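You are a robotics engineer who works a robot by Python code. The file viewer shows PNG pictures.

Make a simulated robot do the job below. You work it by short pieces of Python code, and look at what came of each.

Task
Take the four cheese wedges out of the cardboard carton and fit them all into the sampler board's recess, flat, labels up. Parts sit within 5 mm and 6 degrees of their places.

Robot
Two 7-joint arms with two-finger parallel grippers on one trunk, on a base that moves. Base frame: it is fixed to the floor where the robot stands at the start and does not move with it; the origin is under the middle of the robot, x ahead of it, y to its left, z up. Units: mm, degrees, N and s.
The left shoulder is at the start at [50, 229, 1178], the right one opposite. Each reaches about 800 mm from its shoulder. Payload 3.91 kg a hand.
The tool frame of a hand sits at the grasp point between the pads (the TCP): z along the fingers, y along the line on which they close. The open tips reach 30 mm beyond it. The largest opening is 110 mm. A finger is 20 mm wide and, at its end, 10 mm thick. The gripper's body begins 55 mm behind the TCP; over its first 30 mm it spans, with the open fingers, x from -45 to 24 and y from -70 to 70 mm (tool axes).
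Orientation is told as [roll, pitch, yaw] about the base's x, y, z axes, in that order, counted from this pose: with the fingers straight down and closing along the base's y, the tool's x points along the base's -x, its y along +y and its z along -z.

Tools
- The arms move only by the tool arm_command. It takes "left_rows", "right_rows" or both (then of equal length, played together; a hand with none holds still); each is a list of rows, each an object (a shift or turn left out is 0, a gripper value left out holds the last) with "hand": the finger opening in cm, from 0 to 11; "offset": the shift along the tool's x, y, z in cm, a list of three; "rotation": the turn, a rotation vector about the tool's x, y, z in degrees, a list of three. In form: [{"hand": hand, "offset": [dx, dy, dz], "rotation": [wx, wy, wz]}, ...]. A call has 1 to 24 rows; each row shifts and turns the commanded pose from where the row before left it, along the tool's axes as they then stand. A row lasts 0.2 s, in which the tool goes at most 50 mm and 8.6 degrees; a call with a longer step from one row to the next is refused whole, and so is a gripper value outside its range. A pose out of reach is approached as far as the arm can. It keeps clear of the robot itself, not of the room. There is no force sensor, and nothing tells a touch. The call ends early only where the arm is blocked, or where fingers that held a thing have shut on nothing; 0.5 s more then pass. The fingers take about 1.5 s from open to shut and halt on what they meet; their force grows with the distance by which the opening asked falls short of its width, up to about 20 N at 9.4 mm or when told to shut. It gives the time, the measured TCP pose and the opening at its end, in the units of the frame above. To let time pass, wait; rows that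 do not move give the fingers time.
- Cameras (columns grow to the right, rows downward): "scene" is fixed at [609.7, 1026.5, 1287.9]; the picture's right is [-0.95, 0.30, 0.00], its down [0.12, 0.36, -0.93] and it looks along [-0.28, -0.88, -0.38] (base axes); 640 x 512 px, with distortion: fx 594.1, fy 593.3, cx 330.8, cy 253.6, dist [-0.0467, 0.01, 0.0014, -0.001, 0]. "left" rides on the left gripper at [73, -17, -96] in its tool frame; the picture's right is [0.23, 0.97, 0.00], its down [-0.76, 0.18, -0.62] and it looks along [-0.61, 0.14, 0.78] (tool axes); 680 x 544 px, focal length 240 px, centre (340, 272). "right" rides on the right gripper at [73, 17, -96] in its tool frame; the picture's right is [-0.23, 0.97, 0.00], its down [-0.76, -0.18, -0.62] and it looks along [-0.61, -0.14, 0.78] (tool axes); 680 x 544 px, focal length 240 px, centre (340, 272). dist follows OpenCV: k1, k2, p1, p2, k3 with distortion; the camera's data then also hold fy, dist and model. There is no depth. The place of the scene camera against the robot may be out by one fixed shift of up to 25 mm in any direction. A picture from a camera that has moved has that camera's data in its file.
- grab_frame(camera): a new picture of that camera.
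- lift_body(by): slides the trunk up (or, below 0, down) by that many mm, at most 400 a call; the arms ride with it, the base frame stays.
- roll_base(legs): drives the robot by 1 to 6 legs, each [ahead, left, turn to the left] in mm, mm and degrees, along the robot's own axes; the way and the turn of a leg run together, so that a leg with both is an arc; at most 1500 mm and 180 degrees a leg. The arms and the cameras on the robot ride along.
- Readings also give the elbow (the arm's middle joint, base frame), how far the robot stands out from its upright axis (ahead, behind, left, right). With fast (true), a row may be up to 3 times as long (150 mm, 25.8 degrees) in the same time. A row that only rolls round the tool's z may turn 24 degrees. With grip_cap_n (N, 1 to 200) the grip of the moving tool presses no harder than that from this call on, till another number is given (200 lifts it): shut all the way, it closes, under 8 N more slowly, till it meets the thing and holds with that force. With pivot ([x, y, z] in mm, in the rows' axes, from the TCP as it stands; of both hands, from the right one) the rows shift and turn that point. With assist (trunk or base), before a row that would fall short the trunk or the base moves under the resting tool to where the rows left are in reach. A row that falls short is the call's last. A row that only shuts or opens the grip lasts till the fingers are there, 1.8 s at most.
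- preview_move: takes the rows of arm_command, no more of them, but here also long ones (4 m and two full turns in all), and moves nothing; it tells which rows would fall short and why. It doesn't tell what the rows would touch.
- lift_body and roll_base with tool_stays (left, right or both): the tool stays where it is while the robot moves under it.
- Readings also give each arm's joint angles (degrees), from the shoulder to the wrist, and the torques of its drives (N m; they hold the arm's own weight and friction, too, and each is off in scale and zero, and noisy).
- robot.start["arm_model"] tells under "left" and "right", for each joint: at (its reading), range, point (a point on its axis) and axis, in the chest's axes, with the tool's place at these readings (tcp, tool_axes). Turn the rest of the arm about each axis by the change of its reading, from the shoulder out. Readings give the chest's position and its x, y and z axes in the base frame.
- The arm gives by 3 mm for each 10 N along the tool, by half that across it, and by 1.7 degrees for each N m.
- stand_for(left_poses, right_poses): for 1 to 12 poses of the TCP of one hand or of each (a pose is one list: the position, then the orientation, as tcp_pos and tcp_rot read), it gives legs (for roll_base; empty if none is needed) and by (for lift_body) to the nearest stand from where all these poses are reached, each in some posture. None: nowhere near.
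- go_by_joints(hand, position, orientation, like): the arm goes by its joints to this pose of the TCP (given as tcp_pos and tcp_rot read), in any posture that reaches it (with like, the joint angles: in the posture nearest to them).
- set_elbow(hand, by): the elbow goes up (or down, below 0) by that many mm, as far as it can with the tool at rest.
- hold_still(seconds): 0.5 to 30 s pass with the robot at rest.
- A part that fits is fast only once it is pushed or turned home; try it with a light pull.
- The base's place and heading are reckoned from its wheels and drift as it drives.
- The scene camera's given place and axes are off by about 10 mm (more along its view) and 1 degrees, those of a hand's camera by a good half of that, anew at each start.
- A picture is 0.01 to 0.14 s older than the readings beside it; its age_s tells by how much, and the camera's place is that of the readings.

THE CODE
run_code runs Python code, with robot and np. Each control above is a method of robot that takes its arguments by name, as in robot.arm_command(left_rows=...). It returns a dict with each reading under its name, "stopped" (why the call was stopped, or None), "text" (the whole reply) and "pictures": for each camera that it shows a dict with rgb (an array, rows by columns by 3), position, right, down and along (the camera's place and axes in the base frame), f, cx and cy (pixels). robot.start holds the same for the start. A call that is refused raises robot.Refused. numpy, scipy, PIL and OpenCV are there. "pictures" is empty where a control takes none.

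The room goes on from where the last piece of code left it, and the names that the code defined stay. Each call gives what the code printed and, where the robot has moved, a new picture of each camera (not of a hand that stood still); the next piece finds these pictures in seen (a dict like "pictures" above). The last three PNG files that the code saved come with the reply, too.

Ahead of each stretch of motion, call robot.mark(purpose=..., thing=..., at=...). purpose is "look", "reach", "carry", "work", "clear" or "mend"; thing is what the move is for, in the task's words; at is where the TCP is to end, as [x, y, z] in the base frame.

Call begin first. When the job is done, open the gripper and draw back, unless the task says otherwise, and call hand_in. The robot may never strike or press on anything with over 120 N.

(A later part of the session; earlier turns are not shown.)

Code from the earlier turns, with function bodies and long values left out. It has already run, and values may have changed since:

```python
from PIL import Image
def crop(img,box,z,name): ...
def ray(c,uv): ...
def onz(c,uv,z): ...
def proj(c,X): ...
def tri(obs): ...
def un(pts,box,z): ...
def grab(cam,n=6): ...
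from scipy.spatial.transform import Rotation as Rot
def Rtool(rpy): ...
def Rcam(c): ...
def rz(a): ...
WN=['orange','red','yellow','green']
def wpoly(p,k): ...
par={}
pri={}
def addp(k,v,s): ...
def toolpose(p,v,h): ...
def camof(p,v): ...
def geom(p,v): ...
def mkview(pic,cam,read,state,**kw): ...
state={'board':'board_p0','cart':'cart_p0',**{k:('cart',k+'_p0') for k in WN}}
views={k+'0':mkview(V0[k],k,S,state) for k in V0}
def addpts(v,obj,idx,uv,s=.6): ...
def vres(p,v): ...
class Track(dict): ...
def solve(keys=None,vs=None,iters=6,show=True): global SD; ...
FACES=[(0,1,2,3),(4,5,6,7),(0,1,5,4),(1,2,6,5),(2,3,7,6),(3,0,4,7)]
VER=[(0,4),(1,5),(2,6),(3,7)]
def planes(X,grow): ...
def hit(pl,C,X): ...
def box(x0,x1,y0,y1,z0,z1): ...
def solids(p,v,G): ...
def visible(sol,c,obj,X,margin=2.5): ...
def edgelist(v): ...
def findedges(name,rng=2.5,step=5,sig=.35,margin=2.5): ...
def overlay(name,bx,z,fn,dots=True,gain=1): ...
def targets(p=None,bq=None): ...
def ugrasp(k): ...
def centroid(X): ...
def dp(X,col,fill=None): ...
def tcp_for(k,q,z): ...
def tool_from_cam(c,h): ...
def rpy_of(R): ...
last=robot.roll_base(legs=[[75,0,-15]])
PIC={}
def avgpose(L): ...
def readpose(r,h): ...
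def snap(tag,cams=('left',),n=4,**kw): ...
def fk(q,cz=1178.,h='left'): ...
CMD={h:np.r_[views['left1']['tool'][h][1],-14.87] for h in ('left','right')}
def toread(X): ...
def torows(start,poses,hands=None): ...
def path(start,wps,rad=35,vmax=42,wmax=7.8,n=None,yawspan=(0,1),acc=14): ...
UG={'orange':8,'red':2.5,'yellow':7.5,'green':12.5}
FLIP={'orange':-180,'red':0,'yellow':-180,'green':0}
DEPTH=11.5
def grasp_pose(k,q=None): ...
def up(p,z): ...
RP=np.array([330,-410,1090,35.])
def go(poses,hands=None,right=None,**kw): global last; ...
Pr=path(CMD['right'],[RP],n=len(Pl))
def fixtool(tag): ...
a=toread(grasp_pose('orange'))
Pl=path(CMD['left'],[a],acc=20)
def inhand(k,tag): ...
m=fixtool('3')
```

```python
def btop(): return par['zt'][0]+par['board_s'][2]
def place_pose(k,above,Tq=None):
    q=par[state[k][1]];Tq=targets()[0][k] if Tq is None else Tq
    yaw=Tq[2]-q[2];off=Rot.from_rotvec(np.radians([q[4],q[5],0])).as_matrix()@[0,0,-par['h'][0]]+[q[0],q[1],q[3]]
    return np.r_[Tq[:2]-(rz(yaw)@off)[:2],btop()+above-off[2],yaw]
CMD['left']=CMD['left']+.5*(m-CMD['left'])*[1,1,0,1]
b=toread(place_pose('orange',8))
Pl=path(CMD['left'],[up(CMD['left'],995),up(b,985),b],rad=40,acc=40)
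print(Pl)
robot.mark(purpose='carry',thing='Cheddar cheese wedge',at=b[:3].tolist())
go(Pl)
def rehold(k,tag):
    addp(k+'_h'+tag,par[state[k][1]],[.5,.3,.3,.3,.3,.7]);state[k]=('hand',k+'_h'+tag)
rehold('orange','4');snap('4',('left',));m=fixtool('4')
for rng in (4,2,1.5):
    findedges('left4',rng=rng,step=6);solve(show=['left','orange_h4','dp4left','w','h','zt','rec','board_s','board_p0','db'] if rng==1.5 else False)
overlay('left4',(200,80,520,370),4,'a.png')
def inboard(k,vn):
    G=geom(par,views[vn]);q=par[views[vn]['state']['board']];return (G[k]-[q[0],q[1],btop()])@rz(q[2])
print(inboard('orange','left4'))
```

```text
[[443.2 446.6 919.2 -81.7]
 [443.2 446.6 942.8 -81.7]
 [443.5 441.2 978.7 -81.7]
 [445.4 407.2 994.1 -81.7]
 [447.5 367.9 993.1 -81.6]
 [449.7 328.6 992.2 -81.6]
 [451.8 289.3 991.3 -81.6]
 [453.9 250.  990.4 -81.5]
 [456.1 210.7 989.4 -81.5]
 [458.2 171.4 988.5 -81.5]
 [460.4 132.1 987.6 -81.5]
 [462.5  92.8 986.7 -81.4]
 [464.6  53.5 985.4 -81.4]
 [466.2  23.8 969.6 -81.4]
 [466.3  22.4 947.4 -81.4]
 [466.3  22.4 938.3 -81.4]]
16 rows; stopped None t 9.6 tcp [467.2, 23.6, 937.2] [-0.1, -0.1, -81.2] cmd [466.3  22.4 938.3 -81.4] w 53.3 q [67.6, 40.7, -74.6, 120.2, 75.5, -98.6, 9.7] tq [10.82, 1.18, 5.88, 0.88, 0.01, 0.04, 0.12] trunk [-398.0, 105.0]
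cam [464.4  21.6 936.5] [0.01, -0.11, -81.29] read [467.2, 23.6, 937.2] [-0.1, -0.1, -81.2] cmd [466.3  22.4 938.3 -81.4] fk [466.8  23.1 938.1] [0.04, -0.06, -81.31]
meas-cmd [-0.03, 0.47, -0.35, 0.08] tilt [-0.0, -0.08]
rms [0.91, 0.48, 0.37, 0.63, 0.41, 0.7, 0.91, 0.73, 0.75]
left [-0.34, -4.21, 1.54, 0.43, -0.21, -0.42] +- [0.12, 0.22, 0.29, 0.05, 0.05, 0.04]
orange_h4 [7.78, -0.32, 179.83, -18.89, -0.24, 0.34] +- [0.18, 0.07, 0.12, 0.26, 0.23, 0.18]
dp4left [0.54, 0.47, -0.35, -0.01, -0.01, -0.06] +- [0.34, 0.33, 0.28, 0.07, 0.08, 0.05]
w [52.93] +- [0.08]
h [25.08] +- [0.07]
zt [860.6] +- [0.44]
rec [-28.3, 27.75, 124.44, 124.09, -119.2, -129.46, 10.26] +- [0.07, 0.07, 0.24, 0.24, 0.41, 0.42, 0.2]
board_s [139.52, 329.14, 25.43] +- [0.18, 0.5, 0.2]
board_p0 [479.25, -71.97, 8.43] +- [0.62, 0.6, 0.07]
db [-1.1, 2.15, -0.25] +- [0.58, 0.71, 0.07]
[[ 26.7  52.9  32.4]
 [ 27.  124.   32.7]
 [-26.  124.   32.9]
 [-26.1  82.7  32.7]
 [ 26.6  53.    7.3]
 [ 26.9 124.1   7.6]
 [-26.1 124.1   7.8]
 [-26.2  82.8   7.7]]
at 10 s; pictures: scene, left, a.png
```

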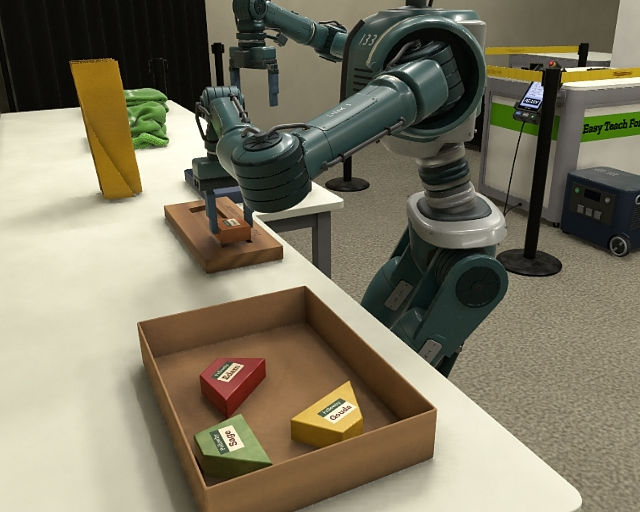

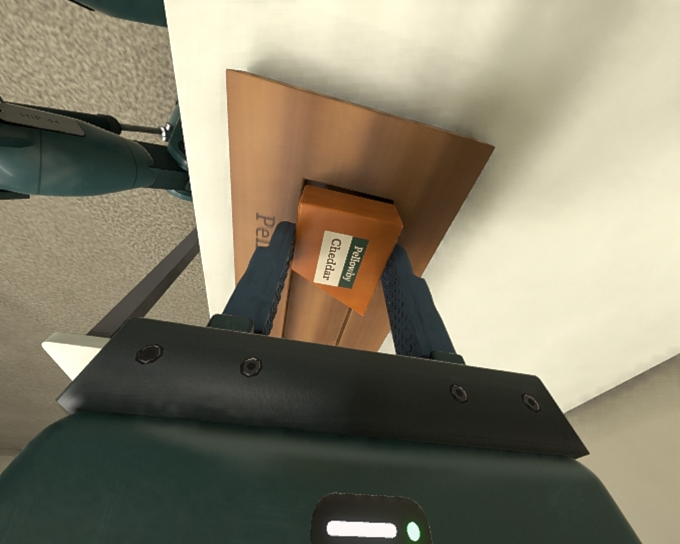

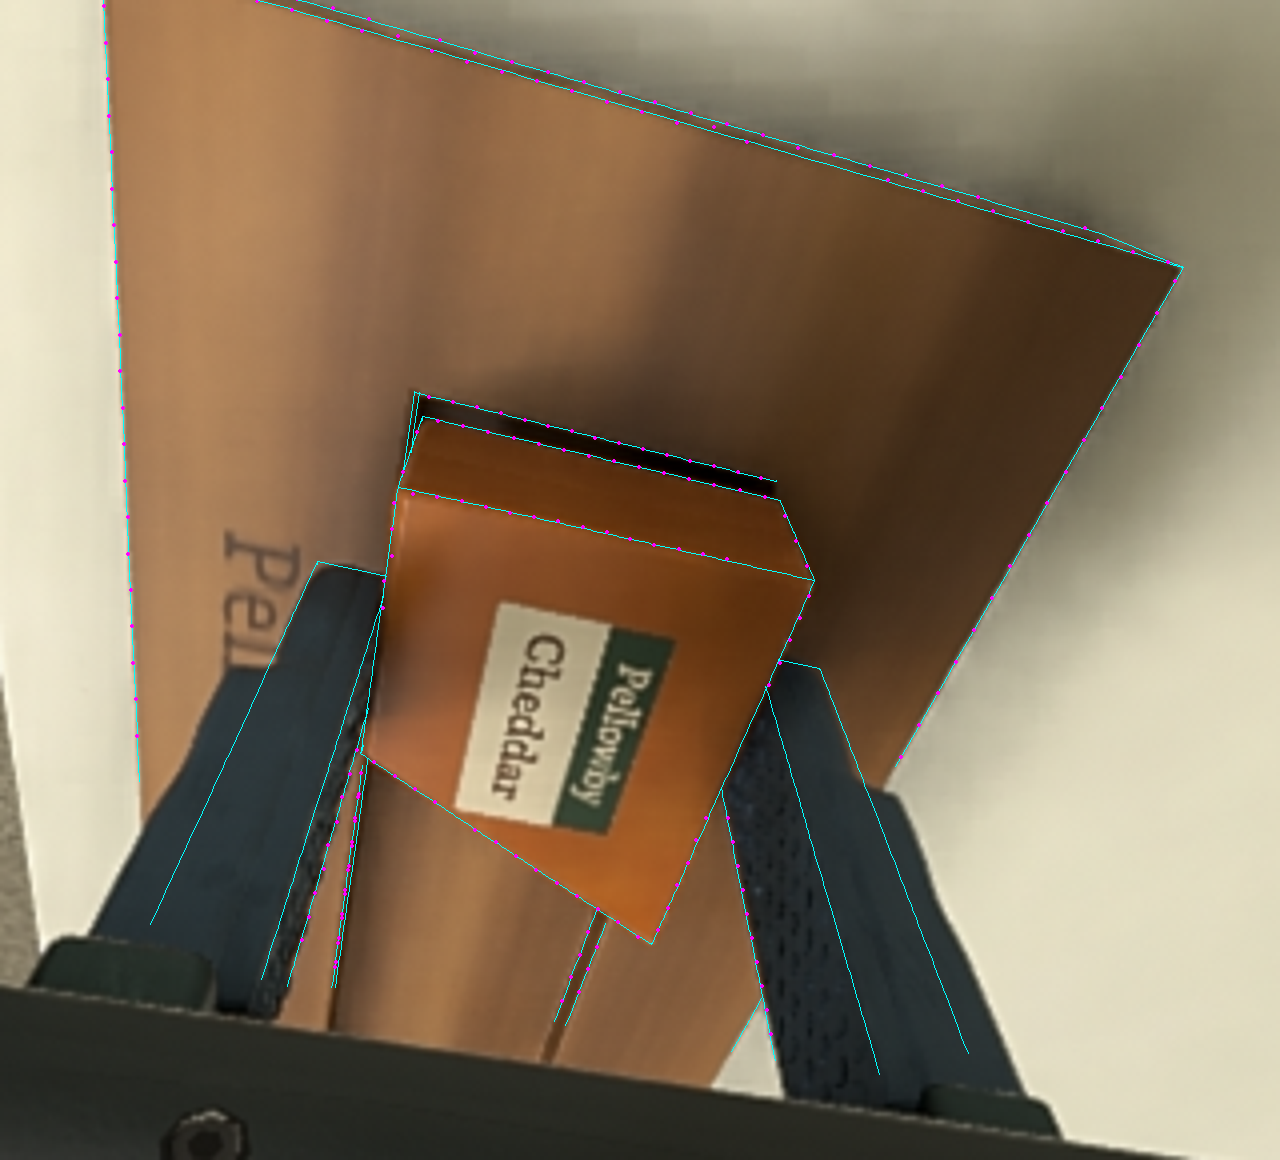

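```python
def curpose(vn):
    R,t=toolpose(par,views[vn],'left');return np.r_[t,rpy_of(R)[2]]
def shifted(q,dy,dx=0): q=np.array(q,float);q[:2]+=(rz(par[state['board']][2])@[dx,dy,0])[:2];return q
T,g=targets();print('gap',g)
CMD['left']=toread(curpose('left4'))
D=par['rec'][6]
Pl=np.array([toread(place_pose('orange',z,shifted(T['orange'],dy))) for z,dy in((4.5,-.4),(1.5,-.5),(-2,-.5),(-5.5,-.2),(-8.5,.3),(-D-.2,.4))])
print(Pl-CMD['left'])
robot.mark(purpose='carry',thing='Cheddar cheese wedge',at=Pl[-1,:3].tolist())
go(Pl)
rehold('orange','5');snap('5',('left',));m=fixtool('5')
for rng in (3,1.5):
    findedges('left5',rng=rng,step=6);solve(keys=['orange_h5','dp5left'],vs=['left5'],show=rng==1.5)
overlay('left5',(200,60,520,370),4,'a.png')
print(inboard('orange','left5'))
```

```text
gap 1.4386407809989192
[[ -0.3  -1.8  -3.1   0.2]
 [ -0.3  -1.9  -6.1   0.2]
 [ -0.3  -1.9  -9.6   0.2]
 [ -0.3  -1.6 -13.1   0.2]
 [ -0.4  -1.1 -16.1   0.2]
 [ -0.4  -1.  -18.    0.2]]
6 rows; stopped None t 11.0 tcp [466.7, 22.1, 919.7] [-0.1, -0.2, -81.2] cmd [466.4  22.3 919.5 -81.2] w 53.3 q [65.8, 40.7, -75.9, 119.5, 73.1, -96.9, 9.1] tq [10.29, 1.29, 5.22, 1.24, 0.01, 0.04, 0.1] trunk [-398.0, 105.0]
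cam [466.5  22.4 920.4] [0.02, -0.2, -81.28] read [466.7, 22.1, 919.7] [-0.1, -0.2, -81.2] cmd [466.4  22.3 919.5 -81.2] fk [466.6  22.8 920.8] [-0.01, -0.03, -81.31]
meas-cmd [0.2, 0.21, 1.29, -0.12] tilt [-0.03, -0.12]
rms [0.81]
orange_h5 [7.56, -0.3, 180.01, -18.58, -0.11, 0.42] +- [0.1, 0.06, 0.1, 0.15, 0.22, 0.18]
dp5left [0.42, 0.35, -0.33, -0.02, -0.01, -0.0] +- [0.09, 0.05, 0.07, 0.06, 0.07, 0.02]
[[ 27.   52.8  15.7]
 [ 27.  123.8  16. ]
 [-26.  123.6  16.1]
 [-25.9  82.4  15.9]
 [ 27.   52.9  -9.4]
 [ 26.9 124.   -9.1]
 [-26.  123.7  -8.9]
 [-26.   82.5  -9.1]]
at 11 s; pictures: scene, left, a.png
```

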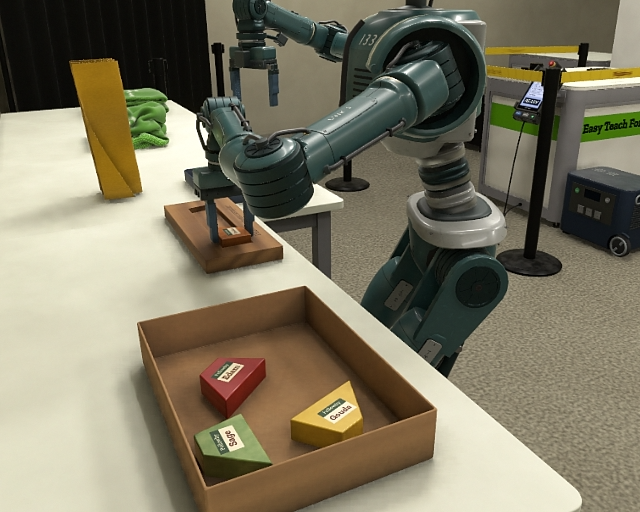

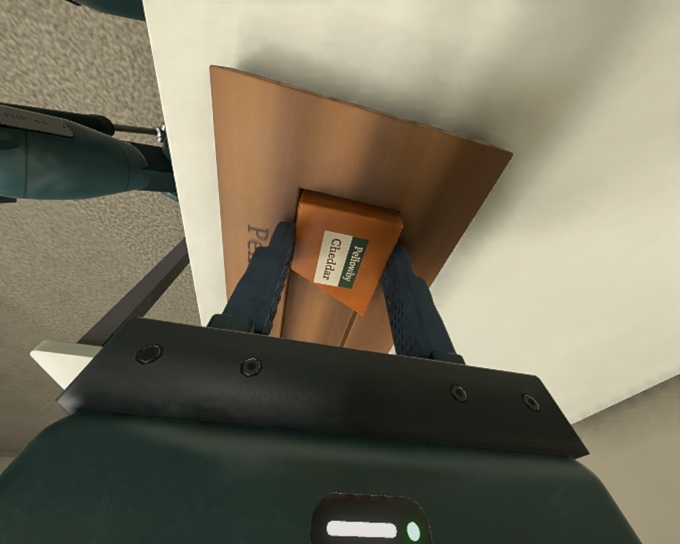

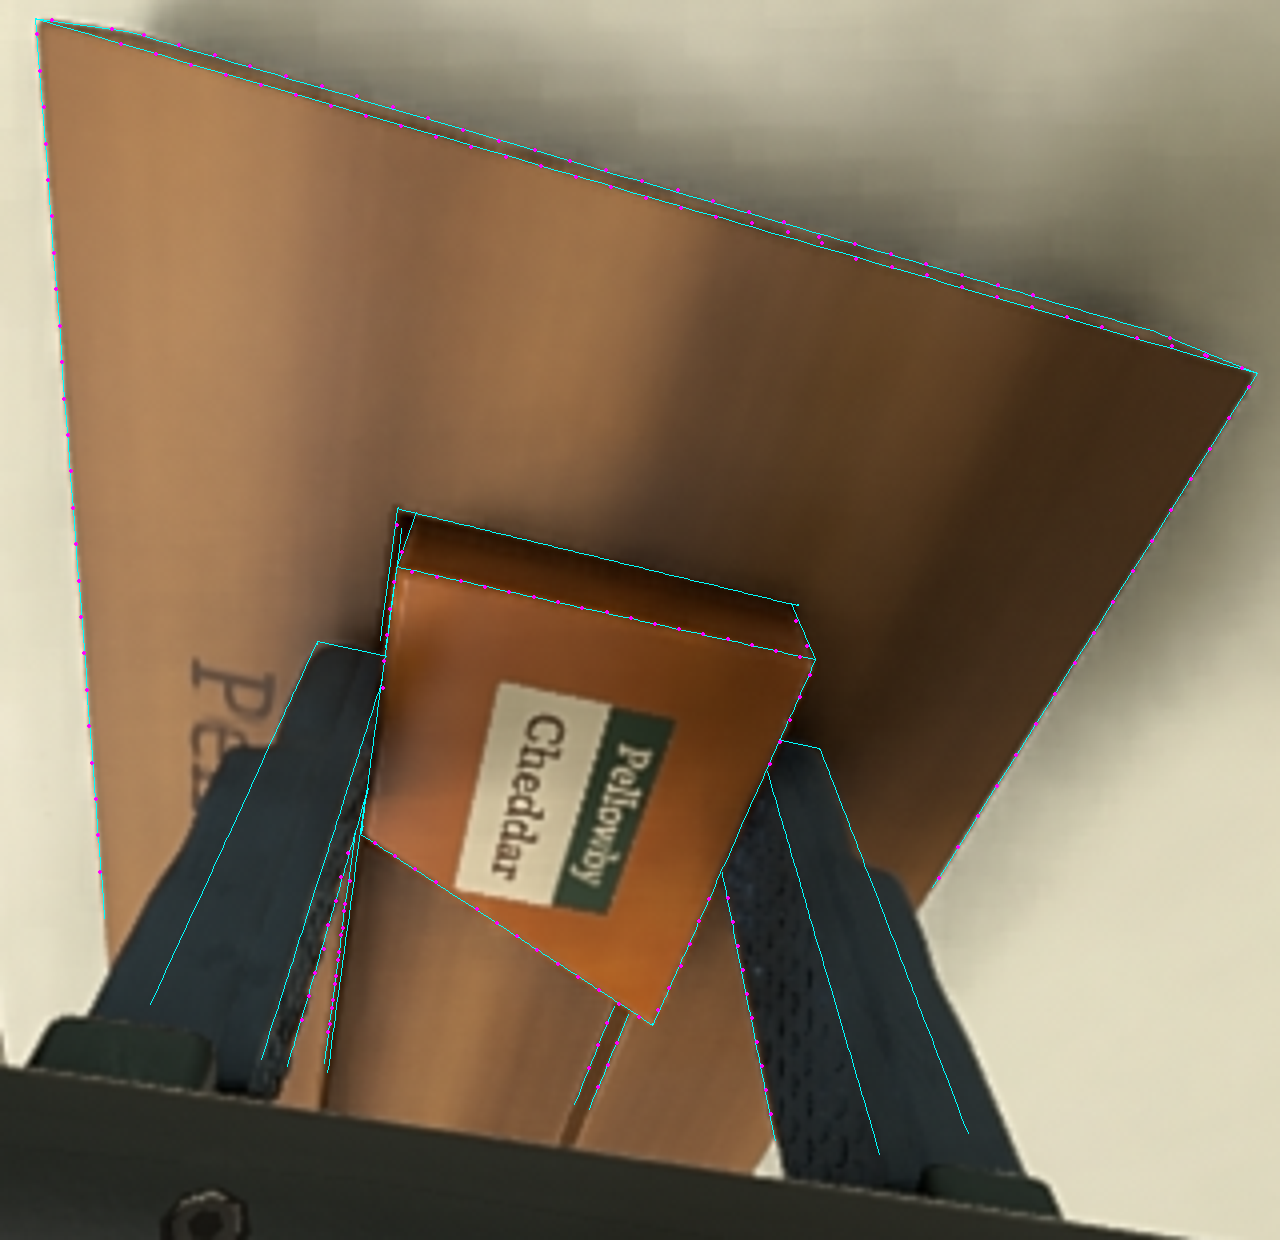

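```python
def setdown(k,vn):
    G=geom(par,views[vn])[k];e=G[1]-G[0];yaw=np.degrees(np.arctan2(e[1],e[0]));c=(G[4]+G[5])/2+rz(yaw)@[0,par['w'][0]/2,0]
    addp(k+'_r',[c[0],c[1],yaw],[2,2,2]);state[k]=('rec',k+'_r')
def release(name,opening=6.6,rise=45):
    c=CMD['left'].copy();e=c+[0,0,rise,0]
    Pl=np.r_[[c],path(c,[e],acc=22)]
    robot.mark(purpose='clear',thing=name,at=e[:3].tolist())
    go(Pl,[opening]+[None]*(len(Pl)-1))
setdown('orange','left5')
release('Cheddar cheese wedge')
snap('6',('left',));m=fixtool('6')
for rng in (3,1.5):
    findedges('left6',rng=rng,step=6);solve(show=['orange_r','dp6left','rec','w','h','board_p0'] if rng==1.5 else False)
X=inboard('orange','left6');print(X[:4])
overlay('left6',(200,60,520,370),3,'a.png')
assert abs(X[:,0]).max()<29 and abs(X[1,1]-123)<2.5
a=toread(up(grasp_pose('red'),955))
Pl=path(CMD['left'],[up(a,990),a],rad=40,acc=40)
print(Pl)
robot.mark(purpose='reach',thing='Edam cheese wedge',at=a[:3].tolist())
go(Pl)
snap('7',('left',));m=fixtool('7')
for rng in (3,1.5):
    findedges('left7',rng=rng,step=7);solve(show=['red_p0','red_s','dp7left','w','h','cart_s','cth'] if rng==1.5 else False)
overlay('left7',(100,0,680,370),2,'b.png')
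```

```text
4 rows; stopped None t 12.4 tcp [466.6, 23.2, 965.7] [0.0, -0.2, -81.2] cmd [466.4  22.3 964.5 -81.2] w 66.2 q [70.0, 40.4, -72.0, 121.3, 79.3, -101.7, 11.0] tq [11.16, 0.24, 5.59, 0.52, 0.11, -0.07, 0.09] trunk [-398.0, 105.0]
cam [463.5  22.8 965.5] [0.12, -0.1, -81.29] read [466.6, 23.2, 965.7] [0.0, -0.2, -81.2] cmd [466.4  22.3 964.5 -81.2] fk [464.6  23.5 965.5] [0.03, -0.03, -81.3]
meas-cmd [-1.55, 0.92, 1.48, -0.12] tilt [0.05, -0.09]
rms [0.91, 0.48, 0.37, 0.64, 0.41, 0.74, 0.92, 0.74, 0.73, 0.78, 0.76]
orange_r [467.06, 14.91, 98.5] +- [0.53, 0.5, 0.16]
dp6left [0.24, 0.08, -0.38, -0.02, -0.01, 0.04] +- [0.27, 0.26, 0.24, 0.06, 0.07, 0.04]
rec [-28.33, 27.7, 124.36, 123.99, -119.08, -129.32, 9.97] +- [0.06, 0.06, 0.23, 0.23, 0.4, 0.42, 0.17]
w [53.07] +- [0.07]
h [25.13] +- [0.07]
board_p0 [479.22, -71.81, 8.42] +- [0.58, 0.56, 0.07]
[[ 27.2  52.   15.2]
 [ 27.2 123.2  15.2]
 [-25.9 122.9  15.2]
 [-25.9  81.8  15.2]]
[[ 468.2   32.7  965.2  -82.3]
 [ 472.3   55.9  966.6  -84.9]
 [ 478.6   92.1  968.7  -88.9]
 [ 485.4  130.9  971.1  -93.1]
 [ 492.2  169.7  973.4  -97.4]
 [ 499.1  208.5  975.8 -101.7]
 [ 505.9  247.3  978.1 -106. ]
 [ 512.7  286.1  980.5 -110.3]
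 [ 519.5  324.9  982.8 -114.6]
 [ 526.3  363.7  985.2 -118.8]
 [ 533.1  402.5  987.5 -123.1]
 [ 539.1  436.9  983.7 -127. ]
 [ 540.3  443.9  964.2 -129.4]
 [ 540.3  443.9  955.  -130.4]]
14 rows; stopped None t 15.6 tcp [541.3, 443.1, 956.6] [-0.2, 0.2, -130.7] cmd [ 540.3  443.9  955.  -130.4] w 66.2 q [57.6, 96.8, -66.7, 96.6, 92.4, -80.8, -115.3] tq [4.26, 5.87, 6.11, -1.07, -0.03, 0.1, 0.12] trunk [-398.0, 105.0]
cam [540.  442.  955.5] [-0.28, 0.16, -130.8] read [541.3, 443.1, 956.6] [-0.2, 0.2, -130.7] cmd [ 540.3  443.9  955.  -130.4] fk [540.9 443.4 956.5] [-0.15, 0.17, -130.59]
meas-cmd [0.45, -0.95, 1.71, -0.27] tilt [-0.2, 0.18]
rms [0.87, 0.49, 0.39, 0.66, 0.41, 0.79, 0.84, 0.85, 0.74, 0.78, 0.75, 1.42]
red_p0 [543.25, 445.76, -130.72] +- [0.59, 0.53, 0.1]
red_s [88.1, 61.03, 69.45] +- [0.18, 0.12, 0.26]
dp7left [-0.34, -0.28, -0.38, -0.06, 0.13, 0.04] +- [0.31, 0.29, 0.24, 0.06, 0.06, 0.04]
w [53.05] +- [0.07]
h [25.29] +- [0.07]
cart_s [229.16, 308.74, 57.89] +- [0.27, 0.42, 0.24]
cth [3.61] +- [0.22]
at 16 s; pictures: scene, left, a.png, b.png
```

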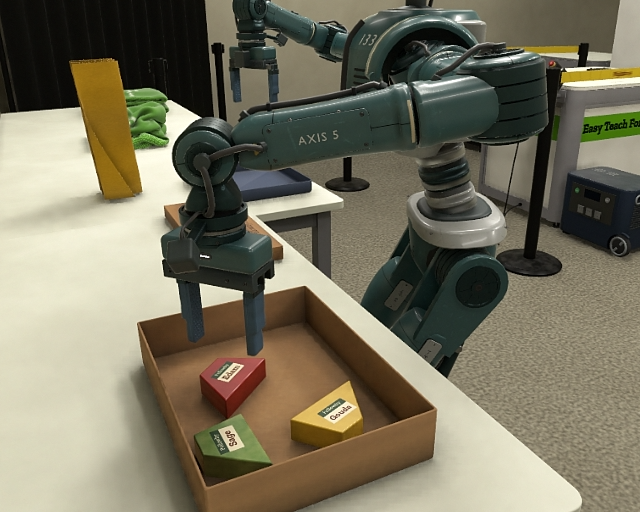

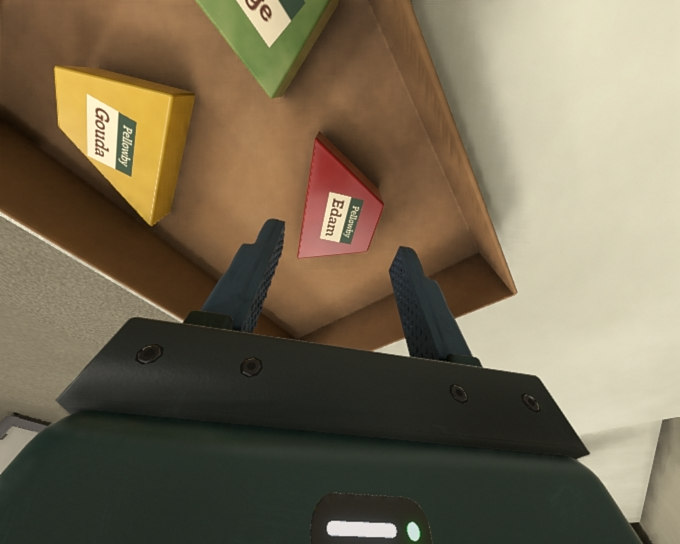

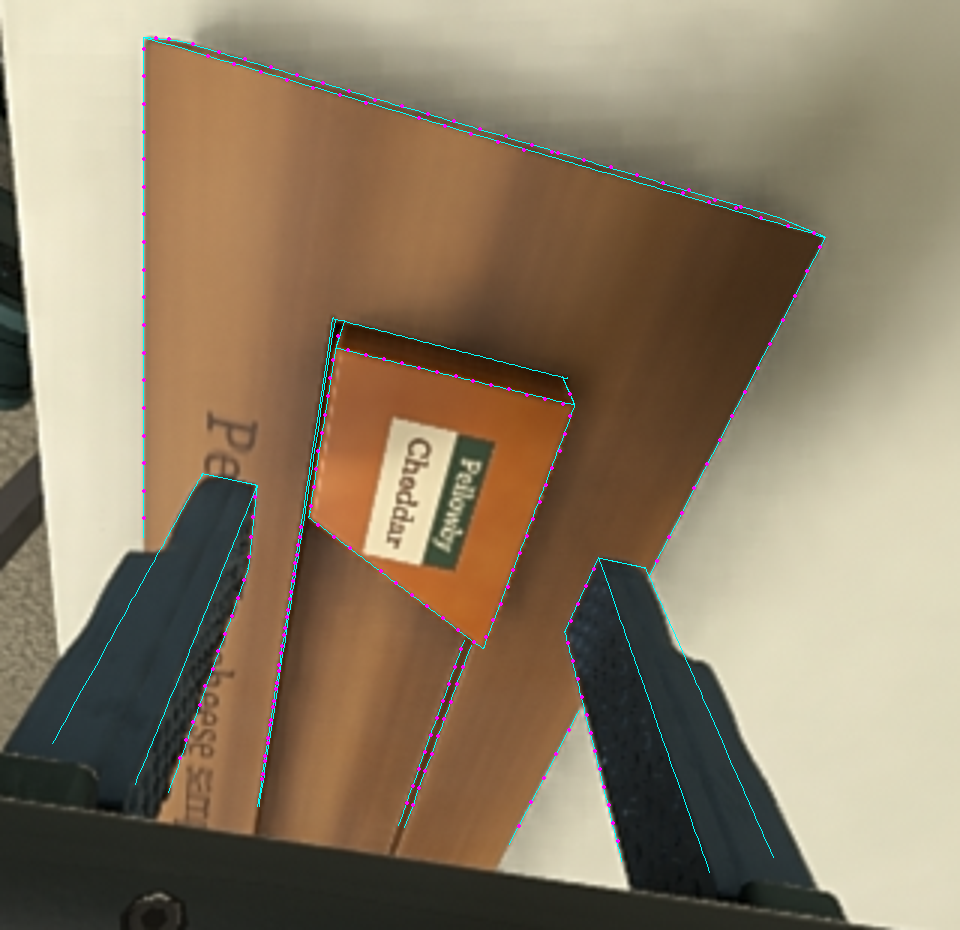

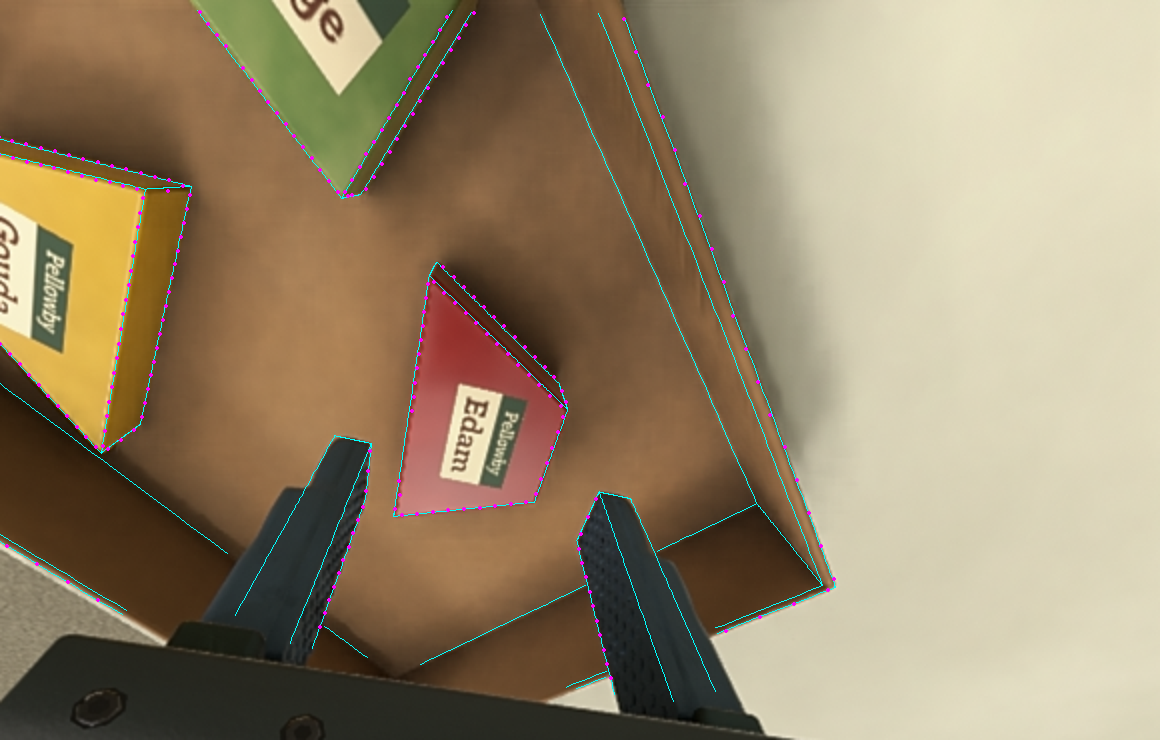

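```python
NAME={'orange':'Cheddar cheese wedge','red':'Edam cheese wedge','yellow':'Gouda cheese wedge','green':'Sage cheese wedge'}
def pick(k,vn,tag):
    CMD['left']=toread(curpose(vn))
    a=toread(grasp_pose(k));Pl=path(CMD['left'],[a],acc=20)
    robot.mark(purpose='reach',thing=NAME[k],at=a[:3].tolist())
    go(np.r_[Pl,Pl[-1:]],[None]*len(Pl)+[4.2])
    checkhold(k,tag)
def checkhold(k,tag):
    inhand(k,tag);snap(tag,('left',));m=fixtool(tag)
    for rng in (3,1.5):
        findedges('left'+tag,rng=rng,step=7);solve(show=[k+'_h'+tag,k+'_s','dp'+tag+'left'] if rng==1.5 else False)
    overlay('left'+tag,(100,0,680,370),2,'a.png')
    assert 51<last['left_gripper_width']<55.5
def carry(k,tag,dy,above=22):
    b=toread(place_pose(k,above,shifted(targets()[0][k],dy)))
    Pl=path(CMD['left'],[up(CMD['left'],995),up(b,990),b],rad=40,acc=40,yawspan=(.1,.93))
    robot.mark(purpose='carry',thing=NAME[k],at=b[:3].tolist())
    go(Pl)
    rehold(k,tag);snap(tag,('left',));m=fixtool(tag)
    for rng in (3,2,1.5):
        findedges('left'+tag,rng=rng,step=6);solve(show=['left',k+'_h'+tag,'dp'+tag+'left','w','h','rec','board_p0']+[x+'_s' for x in WN] if rng==1.5 else False)
    overlay('left'+tag,(200,0,520,370),3,'b.png')
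    for x in WN:
        if state[x][0]=='rec':print(x,inboard(x,'left'+tag)[:4,:2].round(1).tolist())
    print(inboard(k,'left'+tag))
pick('red','left7','8')
carry('red','9',-3)
```

```text
4 rows; stopped None t 17.3 tcp [539.8, 443.5, 906.8] [-0.2, 0.1, -130.1] cmd [ 540.6  444.   907.9 -130.5] w 53.7 q [53.5, 94.8, -70.9, 94.8, 91.3, -72.7, -114.8] tq [4.95, 7.49, 6.24, -0.57, 0.05, -0.01, 0.06] trunk [-398.0, 105.0]
cam [539.2 444.5 908.2] [-0.14, 0.12, -130.0] read [539.8, 443.5, 906.8] [-0.2, 0.1, -130.1] cmd [ 540.6  444.   907.9 -130.5] fk [540.4 444.4 907.2] [-0.23, 0.09, -130.03]
meas-cmd [-0.61, 0.16, -0.06, 0.43] tilt [-0.2, 0.1]
rms [0.85, 0.5, 0.41, 0.66, 0.41, 0.85, 0.81, 1.02, 0.74, 0.78, 0.77, 1.32, 1.18]
red_h8 [-2.0, 0.3, -0.16, -18.15, 0.37, 2.2] +- [0.19, 0.06, 0.11, 0.36, 0.31, 0.28]
red_s [88.23, 60.82, 69.31] +- [0.16, 0.1, 0.23]
dp8left [-0.03, -0.09, -0.56, -0.07, 0.18, 0.12] +- [0.27, 0.25, 0.23, 0.06, 0.05, 0.04]
17 rows; stopped None t 21.1 tcp [476.1, -40.9, 949.8] [0.2, -0.1, -81.0] cmd [475.3 -42.8 951.6 -81.2] w 53.6 q [73.7, 29.0, -78.7, 110.3, 77.5, -97.8, 13.0] tq [12.43, 0.27, 6.41, 1.04, 0.06, 0.04, 0.05] trunk [-398.0, 105.0]
cam [476.  -41.7 949.2] [0.24, -0.19, -80.94] read [476.1, -40.9, 949.8] [0.2, -0.1, -81.0] cmd [475.3 -42.8 951.6 -81.2] fk [476.4 -40.4 949.3] [0.17, -0.08, -80.92]
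meas-cmd [0.88, 1.96, -1.94, 0.24] tilt [0.2, -0.11]
rms [0.85, 0.5, 0.42, 0.68, 0.41, 0.88, 0.82, 1.03, 0.74, 0.78, 0.77, 1.34, 1.17, 1.05]
left [-0.46, -4.8, 1.8, 0.33, -0.17, -0.42] +- [0.09, 0.16, 0.21, 0.03, 0.04, 0.03]
red_h9 [-2.19, 0.01, -0.67, -17.44, -0.0, 2.44] +- [0.16, 0.06, 0.1, 0.22, 0.23, 0.22]
dp9left [0.51, 0.41, -0.07, 0.02, -0.02, 0.07] +- [0.25, 0.26, 0.21, 0.06, 0.06, 0.04]
w [53.07] +- [0.06]
h [25.58] +- [0.06]
rec [-28.33, 27.69, 124.3, 123.92, -118.99, -129.17, 9.62] +- [0.05, 0.06, 0.22, 0.22, 0.4, 0.41, 0.15]
board_p0 [479.39, -71.71, 8.41] +- [0.57, 0.54, 0.07]
orange_s [71.26, 60.31, 89.93] +- [0.12, 0.12, 0.09]
red_s [88.58, 60.96, 69.01] +- [0.16, 0.09, 0.2]
yellow_s [93.26, 52.02, 69.51] +- [0.11, 0.09, 0.09]
green_s [83.67, 52.04, 79.96] +- [0.17, 0.16, 0.1]
orange [[27.3, 52.2], [27.0, 123.4], [-26.1, 123.1], [-25.9, 82.2]]
[[-25.2  78.2  48.2]
 [-25.5 -10.3  44.6]
 [ 27.6   9.9  45.6]
 [ 27.7  48.6  47.2]
 [-25.1  79.3  22.7]
 [-25.5  -9.2  19. ]
 [ 27.7  10.9  20. ]
 [ 27.8  49.6  21.6]]
at 21 s; pictures: scene, left, a.png, b.png
```

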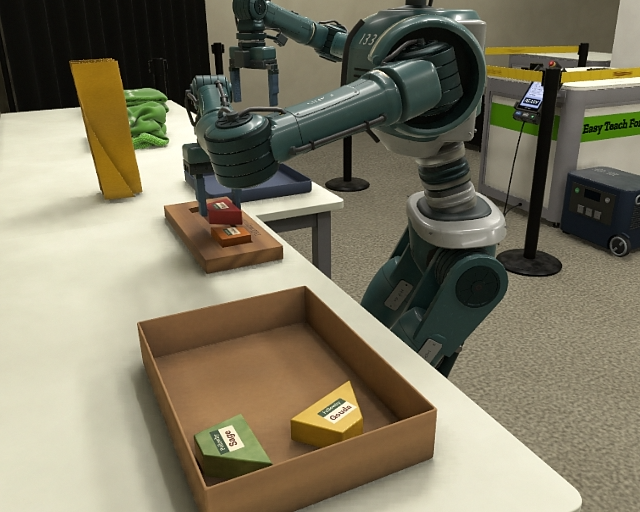

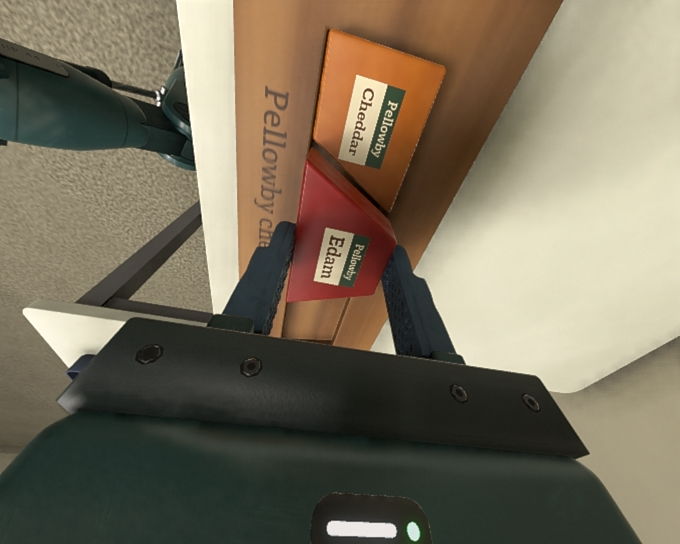

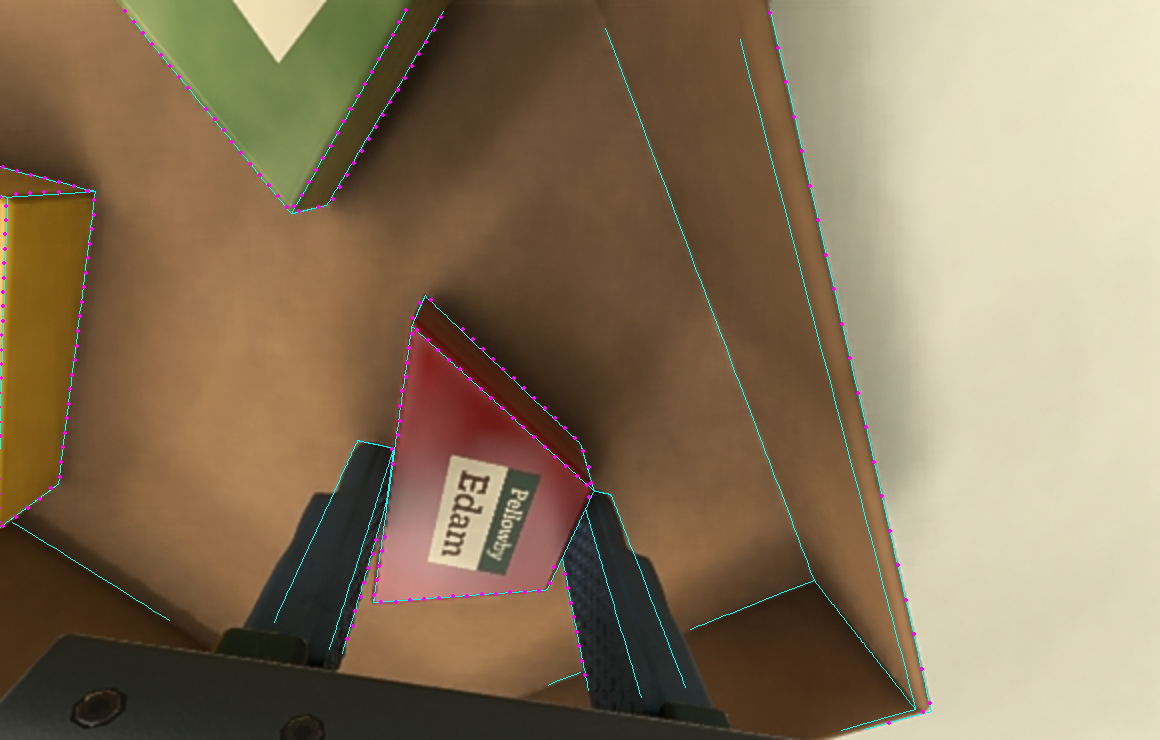

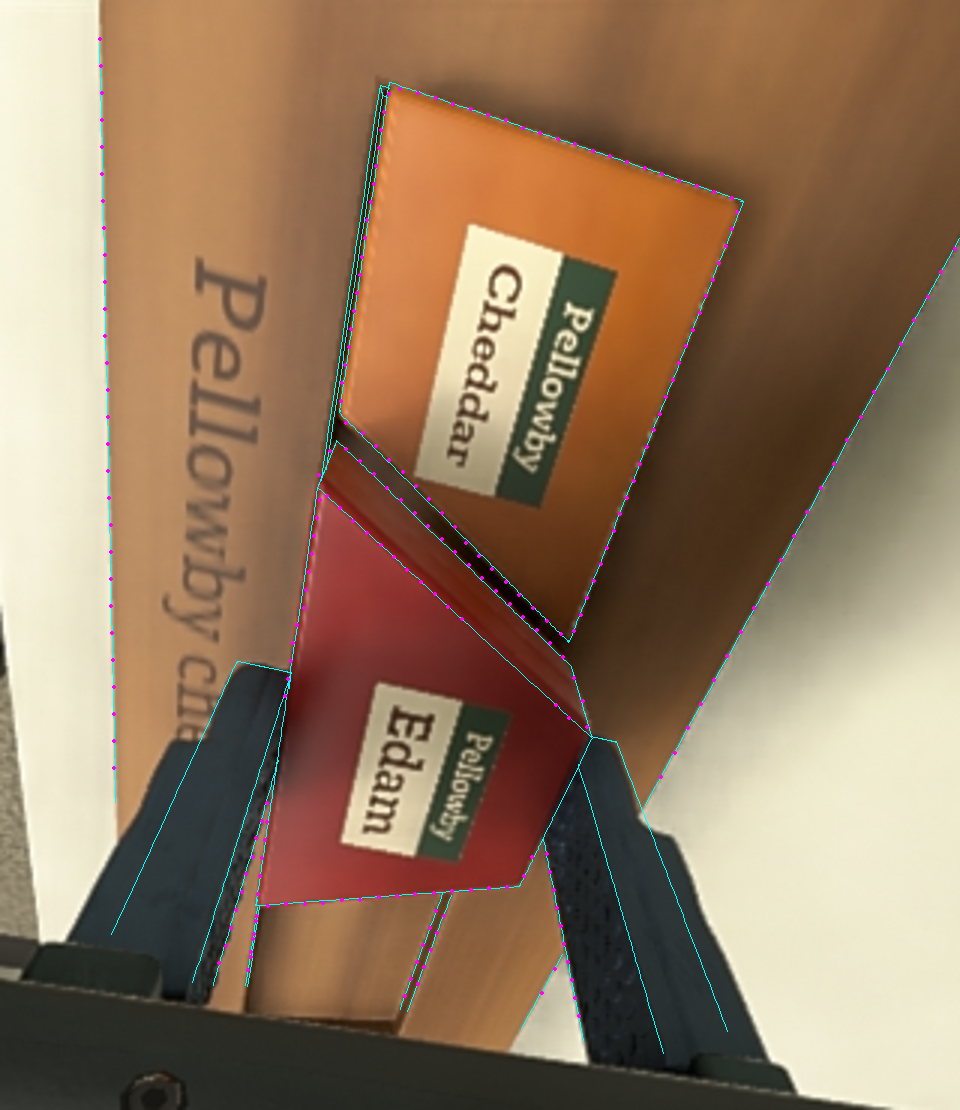

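```python
addp('bev',[1.],1.)
def annotate(name):
    v=views[name];c=camof(par,v);G=geom(par,v);K=[];W=[];pl={k:planes(G[k],0) for k in WN}
    for o,i,j,uv,s in v['edges']:
        kk,w=0,1
        if o in WN:
            F=[pl[o][f] for f in range(6) if i in FACES[f] and j in FACES[f]];vis=[f[:3]@c['position']>f[3] for f in F]
            if all(vis):w=6
            else:
                A,B=G[o][i]-c['position'],G[o][j]-c['position'];n=np.cross(A,B);n/=np.linalg.norm(n)
                d=ray(c,uv)[0];t=np.linalg.lstsq(np.c_[d,A-B],A,rcond=None)[0][0];z=t*d@c['along']
                a,b=n@F[0][:3],n@F[1][:3]
                if (i,j) in VER:w=3
                kk=np.sign(a+b)*max(abs(a)+abs(b)-1,0)*c['f']/z/np.linalg.norm((n@Rcam(c))[:2])
        elif o[:4] in('left','righ'): w=2.5
        K.append(kk);W.append(w)
    v['K']=np.array(K);v['W']=np.array(W)
    v['E_uv']=np.array([e[3] for e in v['edges']]);v['E_s']=np.array([e[4] for e in v['edges']])*v['W']
def vres(p,v):
    c=camof(p,v);G=geom(p,v);out=[np.zeros(0)]
    if v['pts']:
        X=np.array([G[o][i] for o,i,_,_ in v['pts']]);U=np.array([x[2] for x in v['pts']]);s=np.array([x[3] for x in v['pts']])
        out.append(((proj(c,X)-U)/s[:,None]).ravel())
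    if v['edges']:
        A=np.array([G[e[0]][e[1]] for e in v['edges']])-c['position'];B=np.array([G[e[0]][e[2]] for e in v['edges']])-c['position']
        n=np.cross(A,B)@Rcam(c);n/=np.linalg.norm(n[:,:2],axis=1,keepdims=True)
        d=ray(c,v['E_uv'])@Rcam(c);d/=d[:,2:]
        out.append(((n*d).sum(1)*c['f']+v['K']*p['bev'][0])/v['E_s'])
    return np.concatenate(out)
_fe=findedges
def findedges(name,**kw): _fe(name,**kw);annotate(name)
for n in views:annotate(n)
pri['red_h8'][1][4:]=.3;pri['orange_h3'][1][4:]=.3
solve(show=False)
pri['red_h9']=(par['red_h8'].copy(),pri['red_h9'][1])
solve(show=['left','bev','w','h','zt','cth','rec','board_s','red_h8','red_h9','orange_h3']+[x+'_s' for x in WN])
print(inboard('orange','left9')[:4]);print(inboard('red','left9'));print(targets()[1])
A=PIC['8']['left']['rgb'][120:320,270:420];B=PIC['9']['left']['rgb'][120:320,270:420]
Image.fromarray(np.c_['1',A,B]).resize((1500,1000),Image.BICUBIC).save('a.png')
```

```text
rms [0.66, 0.42, 0.31, 0.55, 0.4, 0.64, 0.39, 0.53, 0.67, 0.73, 0.69, 0.81, 0.7, 0.9]
left [-0.44, -4.9, 1.9, 0.34, -0.17, -0.38] +- [0.11, 0.19, 0.27, 0.04, 0.04, 0.04]
bev [0.5] +- [0.17]
w [53.22] +- [0.07]
h [25.99] +- [0.18]
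zt [859.85] +- [0.34]
cth [3.16] +- [0.23]
rec [-28.34, 27.7, 124.27, 123.89, -119.01, -129.19, 9.76] +- [0.05, 0.06, 0.22, 0.22, 0.4, 0.42, 0.16]
board_s [139.44, 328.74, 25.49] +- [0.14, 0.45, 0.2]
red_h8 [-1.78, 0.37, -0.04, -19.8, 0.46, 0.54] +- [0.27, 0.07, 0.12, 0.31, 0.25, 0.25]
red_h9 [-2.31, 0.16, -0.83, -18.82, 0.36, 0.08] +- [0.24, 0.07, 0.1, 0.23, 0.25, 0.43]
orange_h3 [8.25, -0.11, 179.99, -19.85, -0.2, -0.07] +- [0.26, 0.09, 0.15, 0.29, 0.26, 0.23]
orange_s [71.43, 60.28, 89.91] +- [0.15, 0.14, 0.12]
red_s [88.7, 61.3, 69.26] +- [0.21, 0.16, 0.23]
yellow_s [93.26, 52.22, 69.76] +- [0.15, 0.11, 0.13]
green_s [84.03, 52.14, 79.74] +- [0.21, 0.17, 0.15]
[[ 27.4  52.1  16.2]
 [ 27.1 123.5  16.2]
 [-26.1 123.2  16.2]
 [-25.9  82.2  16.2]]
[[-25.1  78.5  45.1]
 [-25.6 -10.2  45.1]
 [ 27.7   9.7  45.7]
 [ 27.9  49.1  45.7]
 [-24.8  78.5  19.1]
 [-25.4 -10.2  19.2]
 [ 28.    9.7  19.7]
 [ 28.2  49.1  19.7]]
1.1983526300829523
at 21 s; pictures: a.png
```

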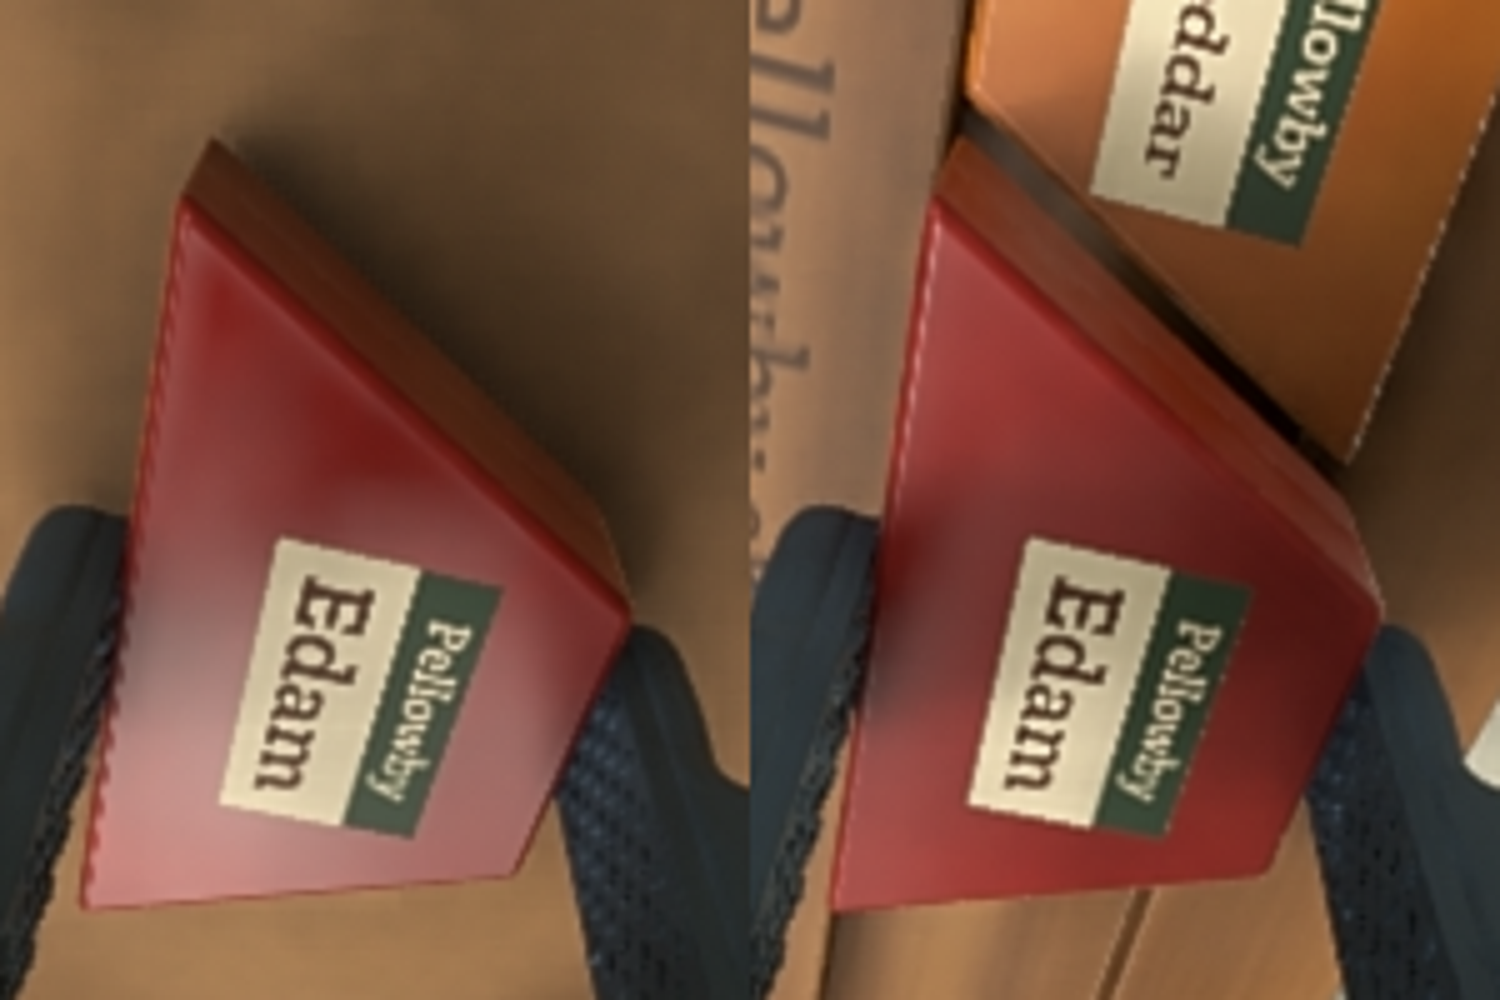

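```python
def ymid(X,i,j,x): return X[i,1]+(X[j,1]-X[i,1])*(x-X[i,0])/(X[j,0]-X[i,0])
def ends(X):
    xm=par['rec'][:2].mean();a,b=ymid(X,4,7,xm),ymid(X,5,6,xm);return max(a,b),min(a,b)
def report(vn):
    r=par['rec'];y=r[2:4].mean()
    for k in WN:
        if views[vn]['state'][k][0]=='cart':continue
        X=inboard(k,vn);a,b=ends(X)
        print(k,'gap left %.2f'%(y-a),'side clear %.2f %.2f'%(X[4:,0].min()-r[0],r[1]-X[4:,0].max()),'z',X[4:,2],'yaw %.2f'%np.degrees(np.arctan((X[1,0]-X[0,0])/(X[0,1]-X[1,1]))));y=b
    print('to right end %.2f'%(y-r[4:6].mean()))
def snug(k,vn,gap):
    prev=WN[WN.index(k)-1];Tq=targets()[0][k];q=par[state['board']]
    X=(wpoly(par,k)@rz(Tq[2]).T+[Tq[0]-q[0],Tq[1]-q[1],0])@rz(q[2])
    return shifted(Tq,ends(inboard(prev,vn))[1]-gap-ends(np.r_[X,X])[0])
def quick(k,tag,extra=(),new=True,fn='a.png'):
    if new:rehold(k,tag)
    snap(tag,('left',));m=fixtool(tag)
    for rng in (3,1.5):
        findedges('left'+tag,rng=rng,step=6);solve(keys=([state[k][1]] if new else [])+['dp'+tag+'left',*extra],vs=['left'+tag],show=rng==1.5)
    overlay('left'+tag,(200,0,520,370),3,fn,dots=False);report('left'+tag)
def sideclear(k,vn): X=inboard(k,vn);r=par['rec'];return min(X[4:,0].min()-r[0],r[1]-X[4:,0].max())
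CMD['left']=toread(curpose('left9'));Tq=snug('red','left9',.3)
Pl=np.array([toread(place_pose('red',z,shifted(Tq,dy,-.2))) for z,dy in((14,-3.3),(7,-3),(3,-2.8))])
robot.mark(purpose='carry',thing=NAME['red'],at=toread(place_pose('red',-10,Tq))[:3].tolist())
go(Pl);quick('red','10')
assert sideclear('red','left10')>.4
CMD['left']=toread(curpose('left10'))
Pl=np.array([toread(place_pose('red',z,shifted(Tq,dy,-.1))) for z,dy in((0,-2.3),(-4,-1.4),(-7.5,-.3),(-10,0))]);print(Pl-CMD['left'])
go(Pl);quick('red','11')
```

```text
3 rows; stopped None t 22.0 tcp [475.1, -39.4, 934.2] [0.3, -0.2, -80.4] cmd [474.7 -40.  933.2 -80.5] w 53.6 q [72.1, 29.2, -79.7, 110.1, 75.6, -96.4, 13.2] tq [12.17, -0.62, 6.26, 0.78, 0.02, 0.05, 0.04] trunk [-398.0, 105.0]
cam [474.7 -41.5 933.9] [0.24, -0.18, -80.43] read [475.1, -39.4, 934.2] [0.3, -0.2, -80.4] cmd [474.7 -40.  933.2 -80.5] fk [475.6 -39.9 934. ] [0.14, -0.15, -80.36]
meas-cmd [0.56, -0.17, 1.2, 0.15] tilt [0.21, -0.17]
rms [0.68]
red_h10 [-2.04, 0.57, -0.39, -19.21, 0.2, 0.1] +- [0.24, 0.05, 0.09, 0.22, 0.24, 0.4]
dp10left [0.42, 0.31, -0.14, -0.01, 0.08, -0.02] +- [0.05, 0.04, 0.07, 0.05, 0.04, 0.02]
orange gap left 0.75 side clear 2.22 0.30 z [-9.8 -9.8 -9.8 -9.8] yaw 0.25
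red gap left 3.00 side clear 2.19 -0.05 z [3.5 3.6 3.8 3.8] yaw 0.57
to right end 123.68
Traceback (most recent call last):
  File "code21", line 27, in <module>
    assert sideclear('red','left10')>.4
           ^^^^^^^^^^^^^^^^^^^^^^^^^^^^
AssertionError
at 22 s; pictures: scene, left, a.png
```

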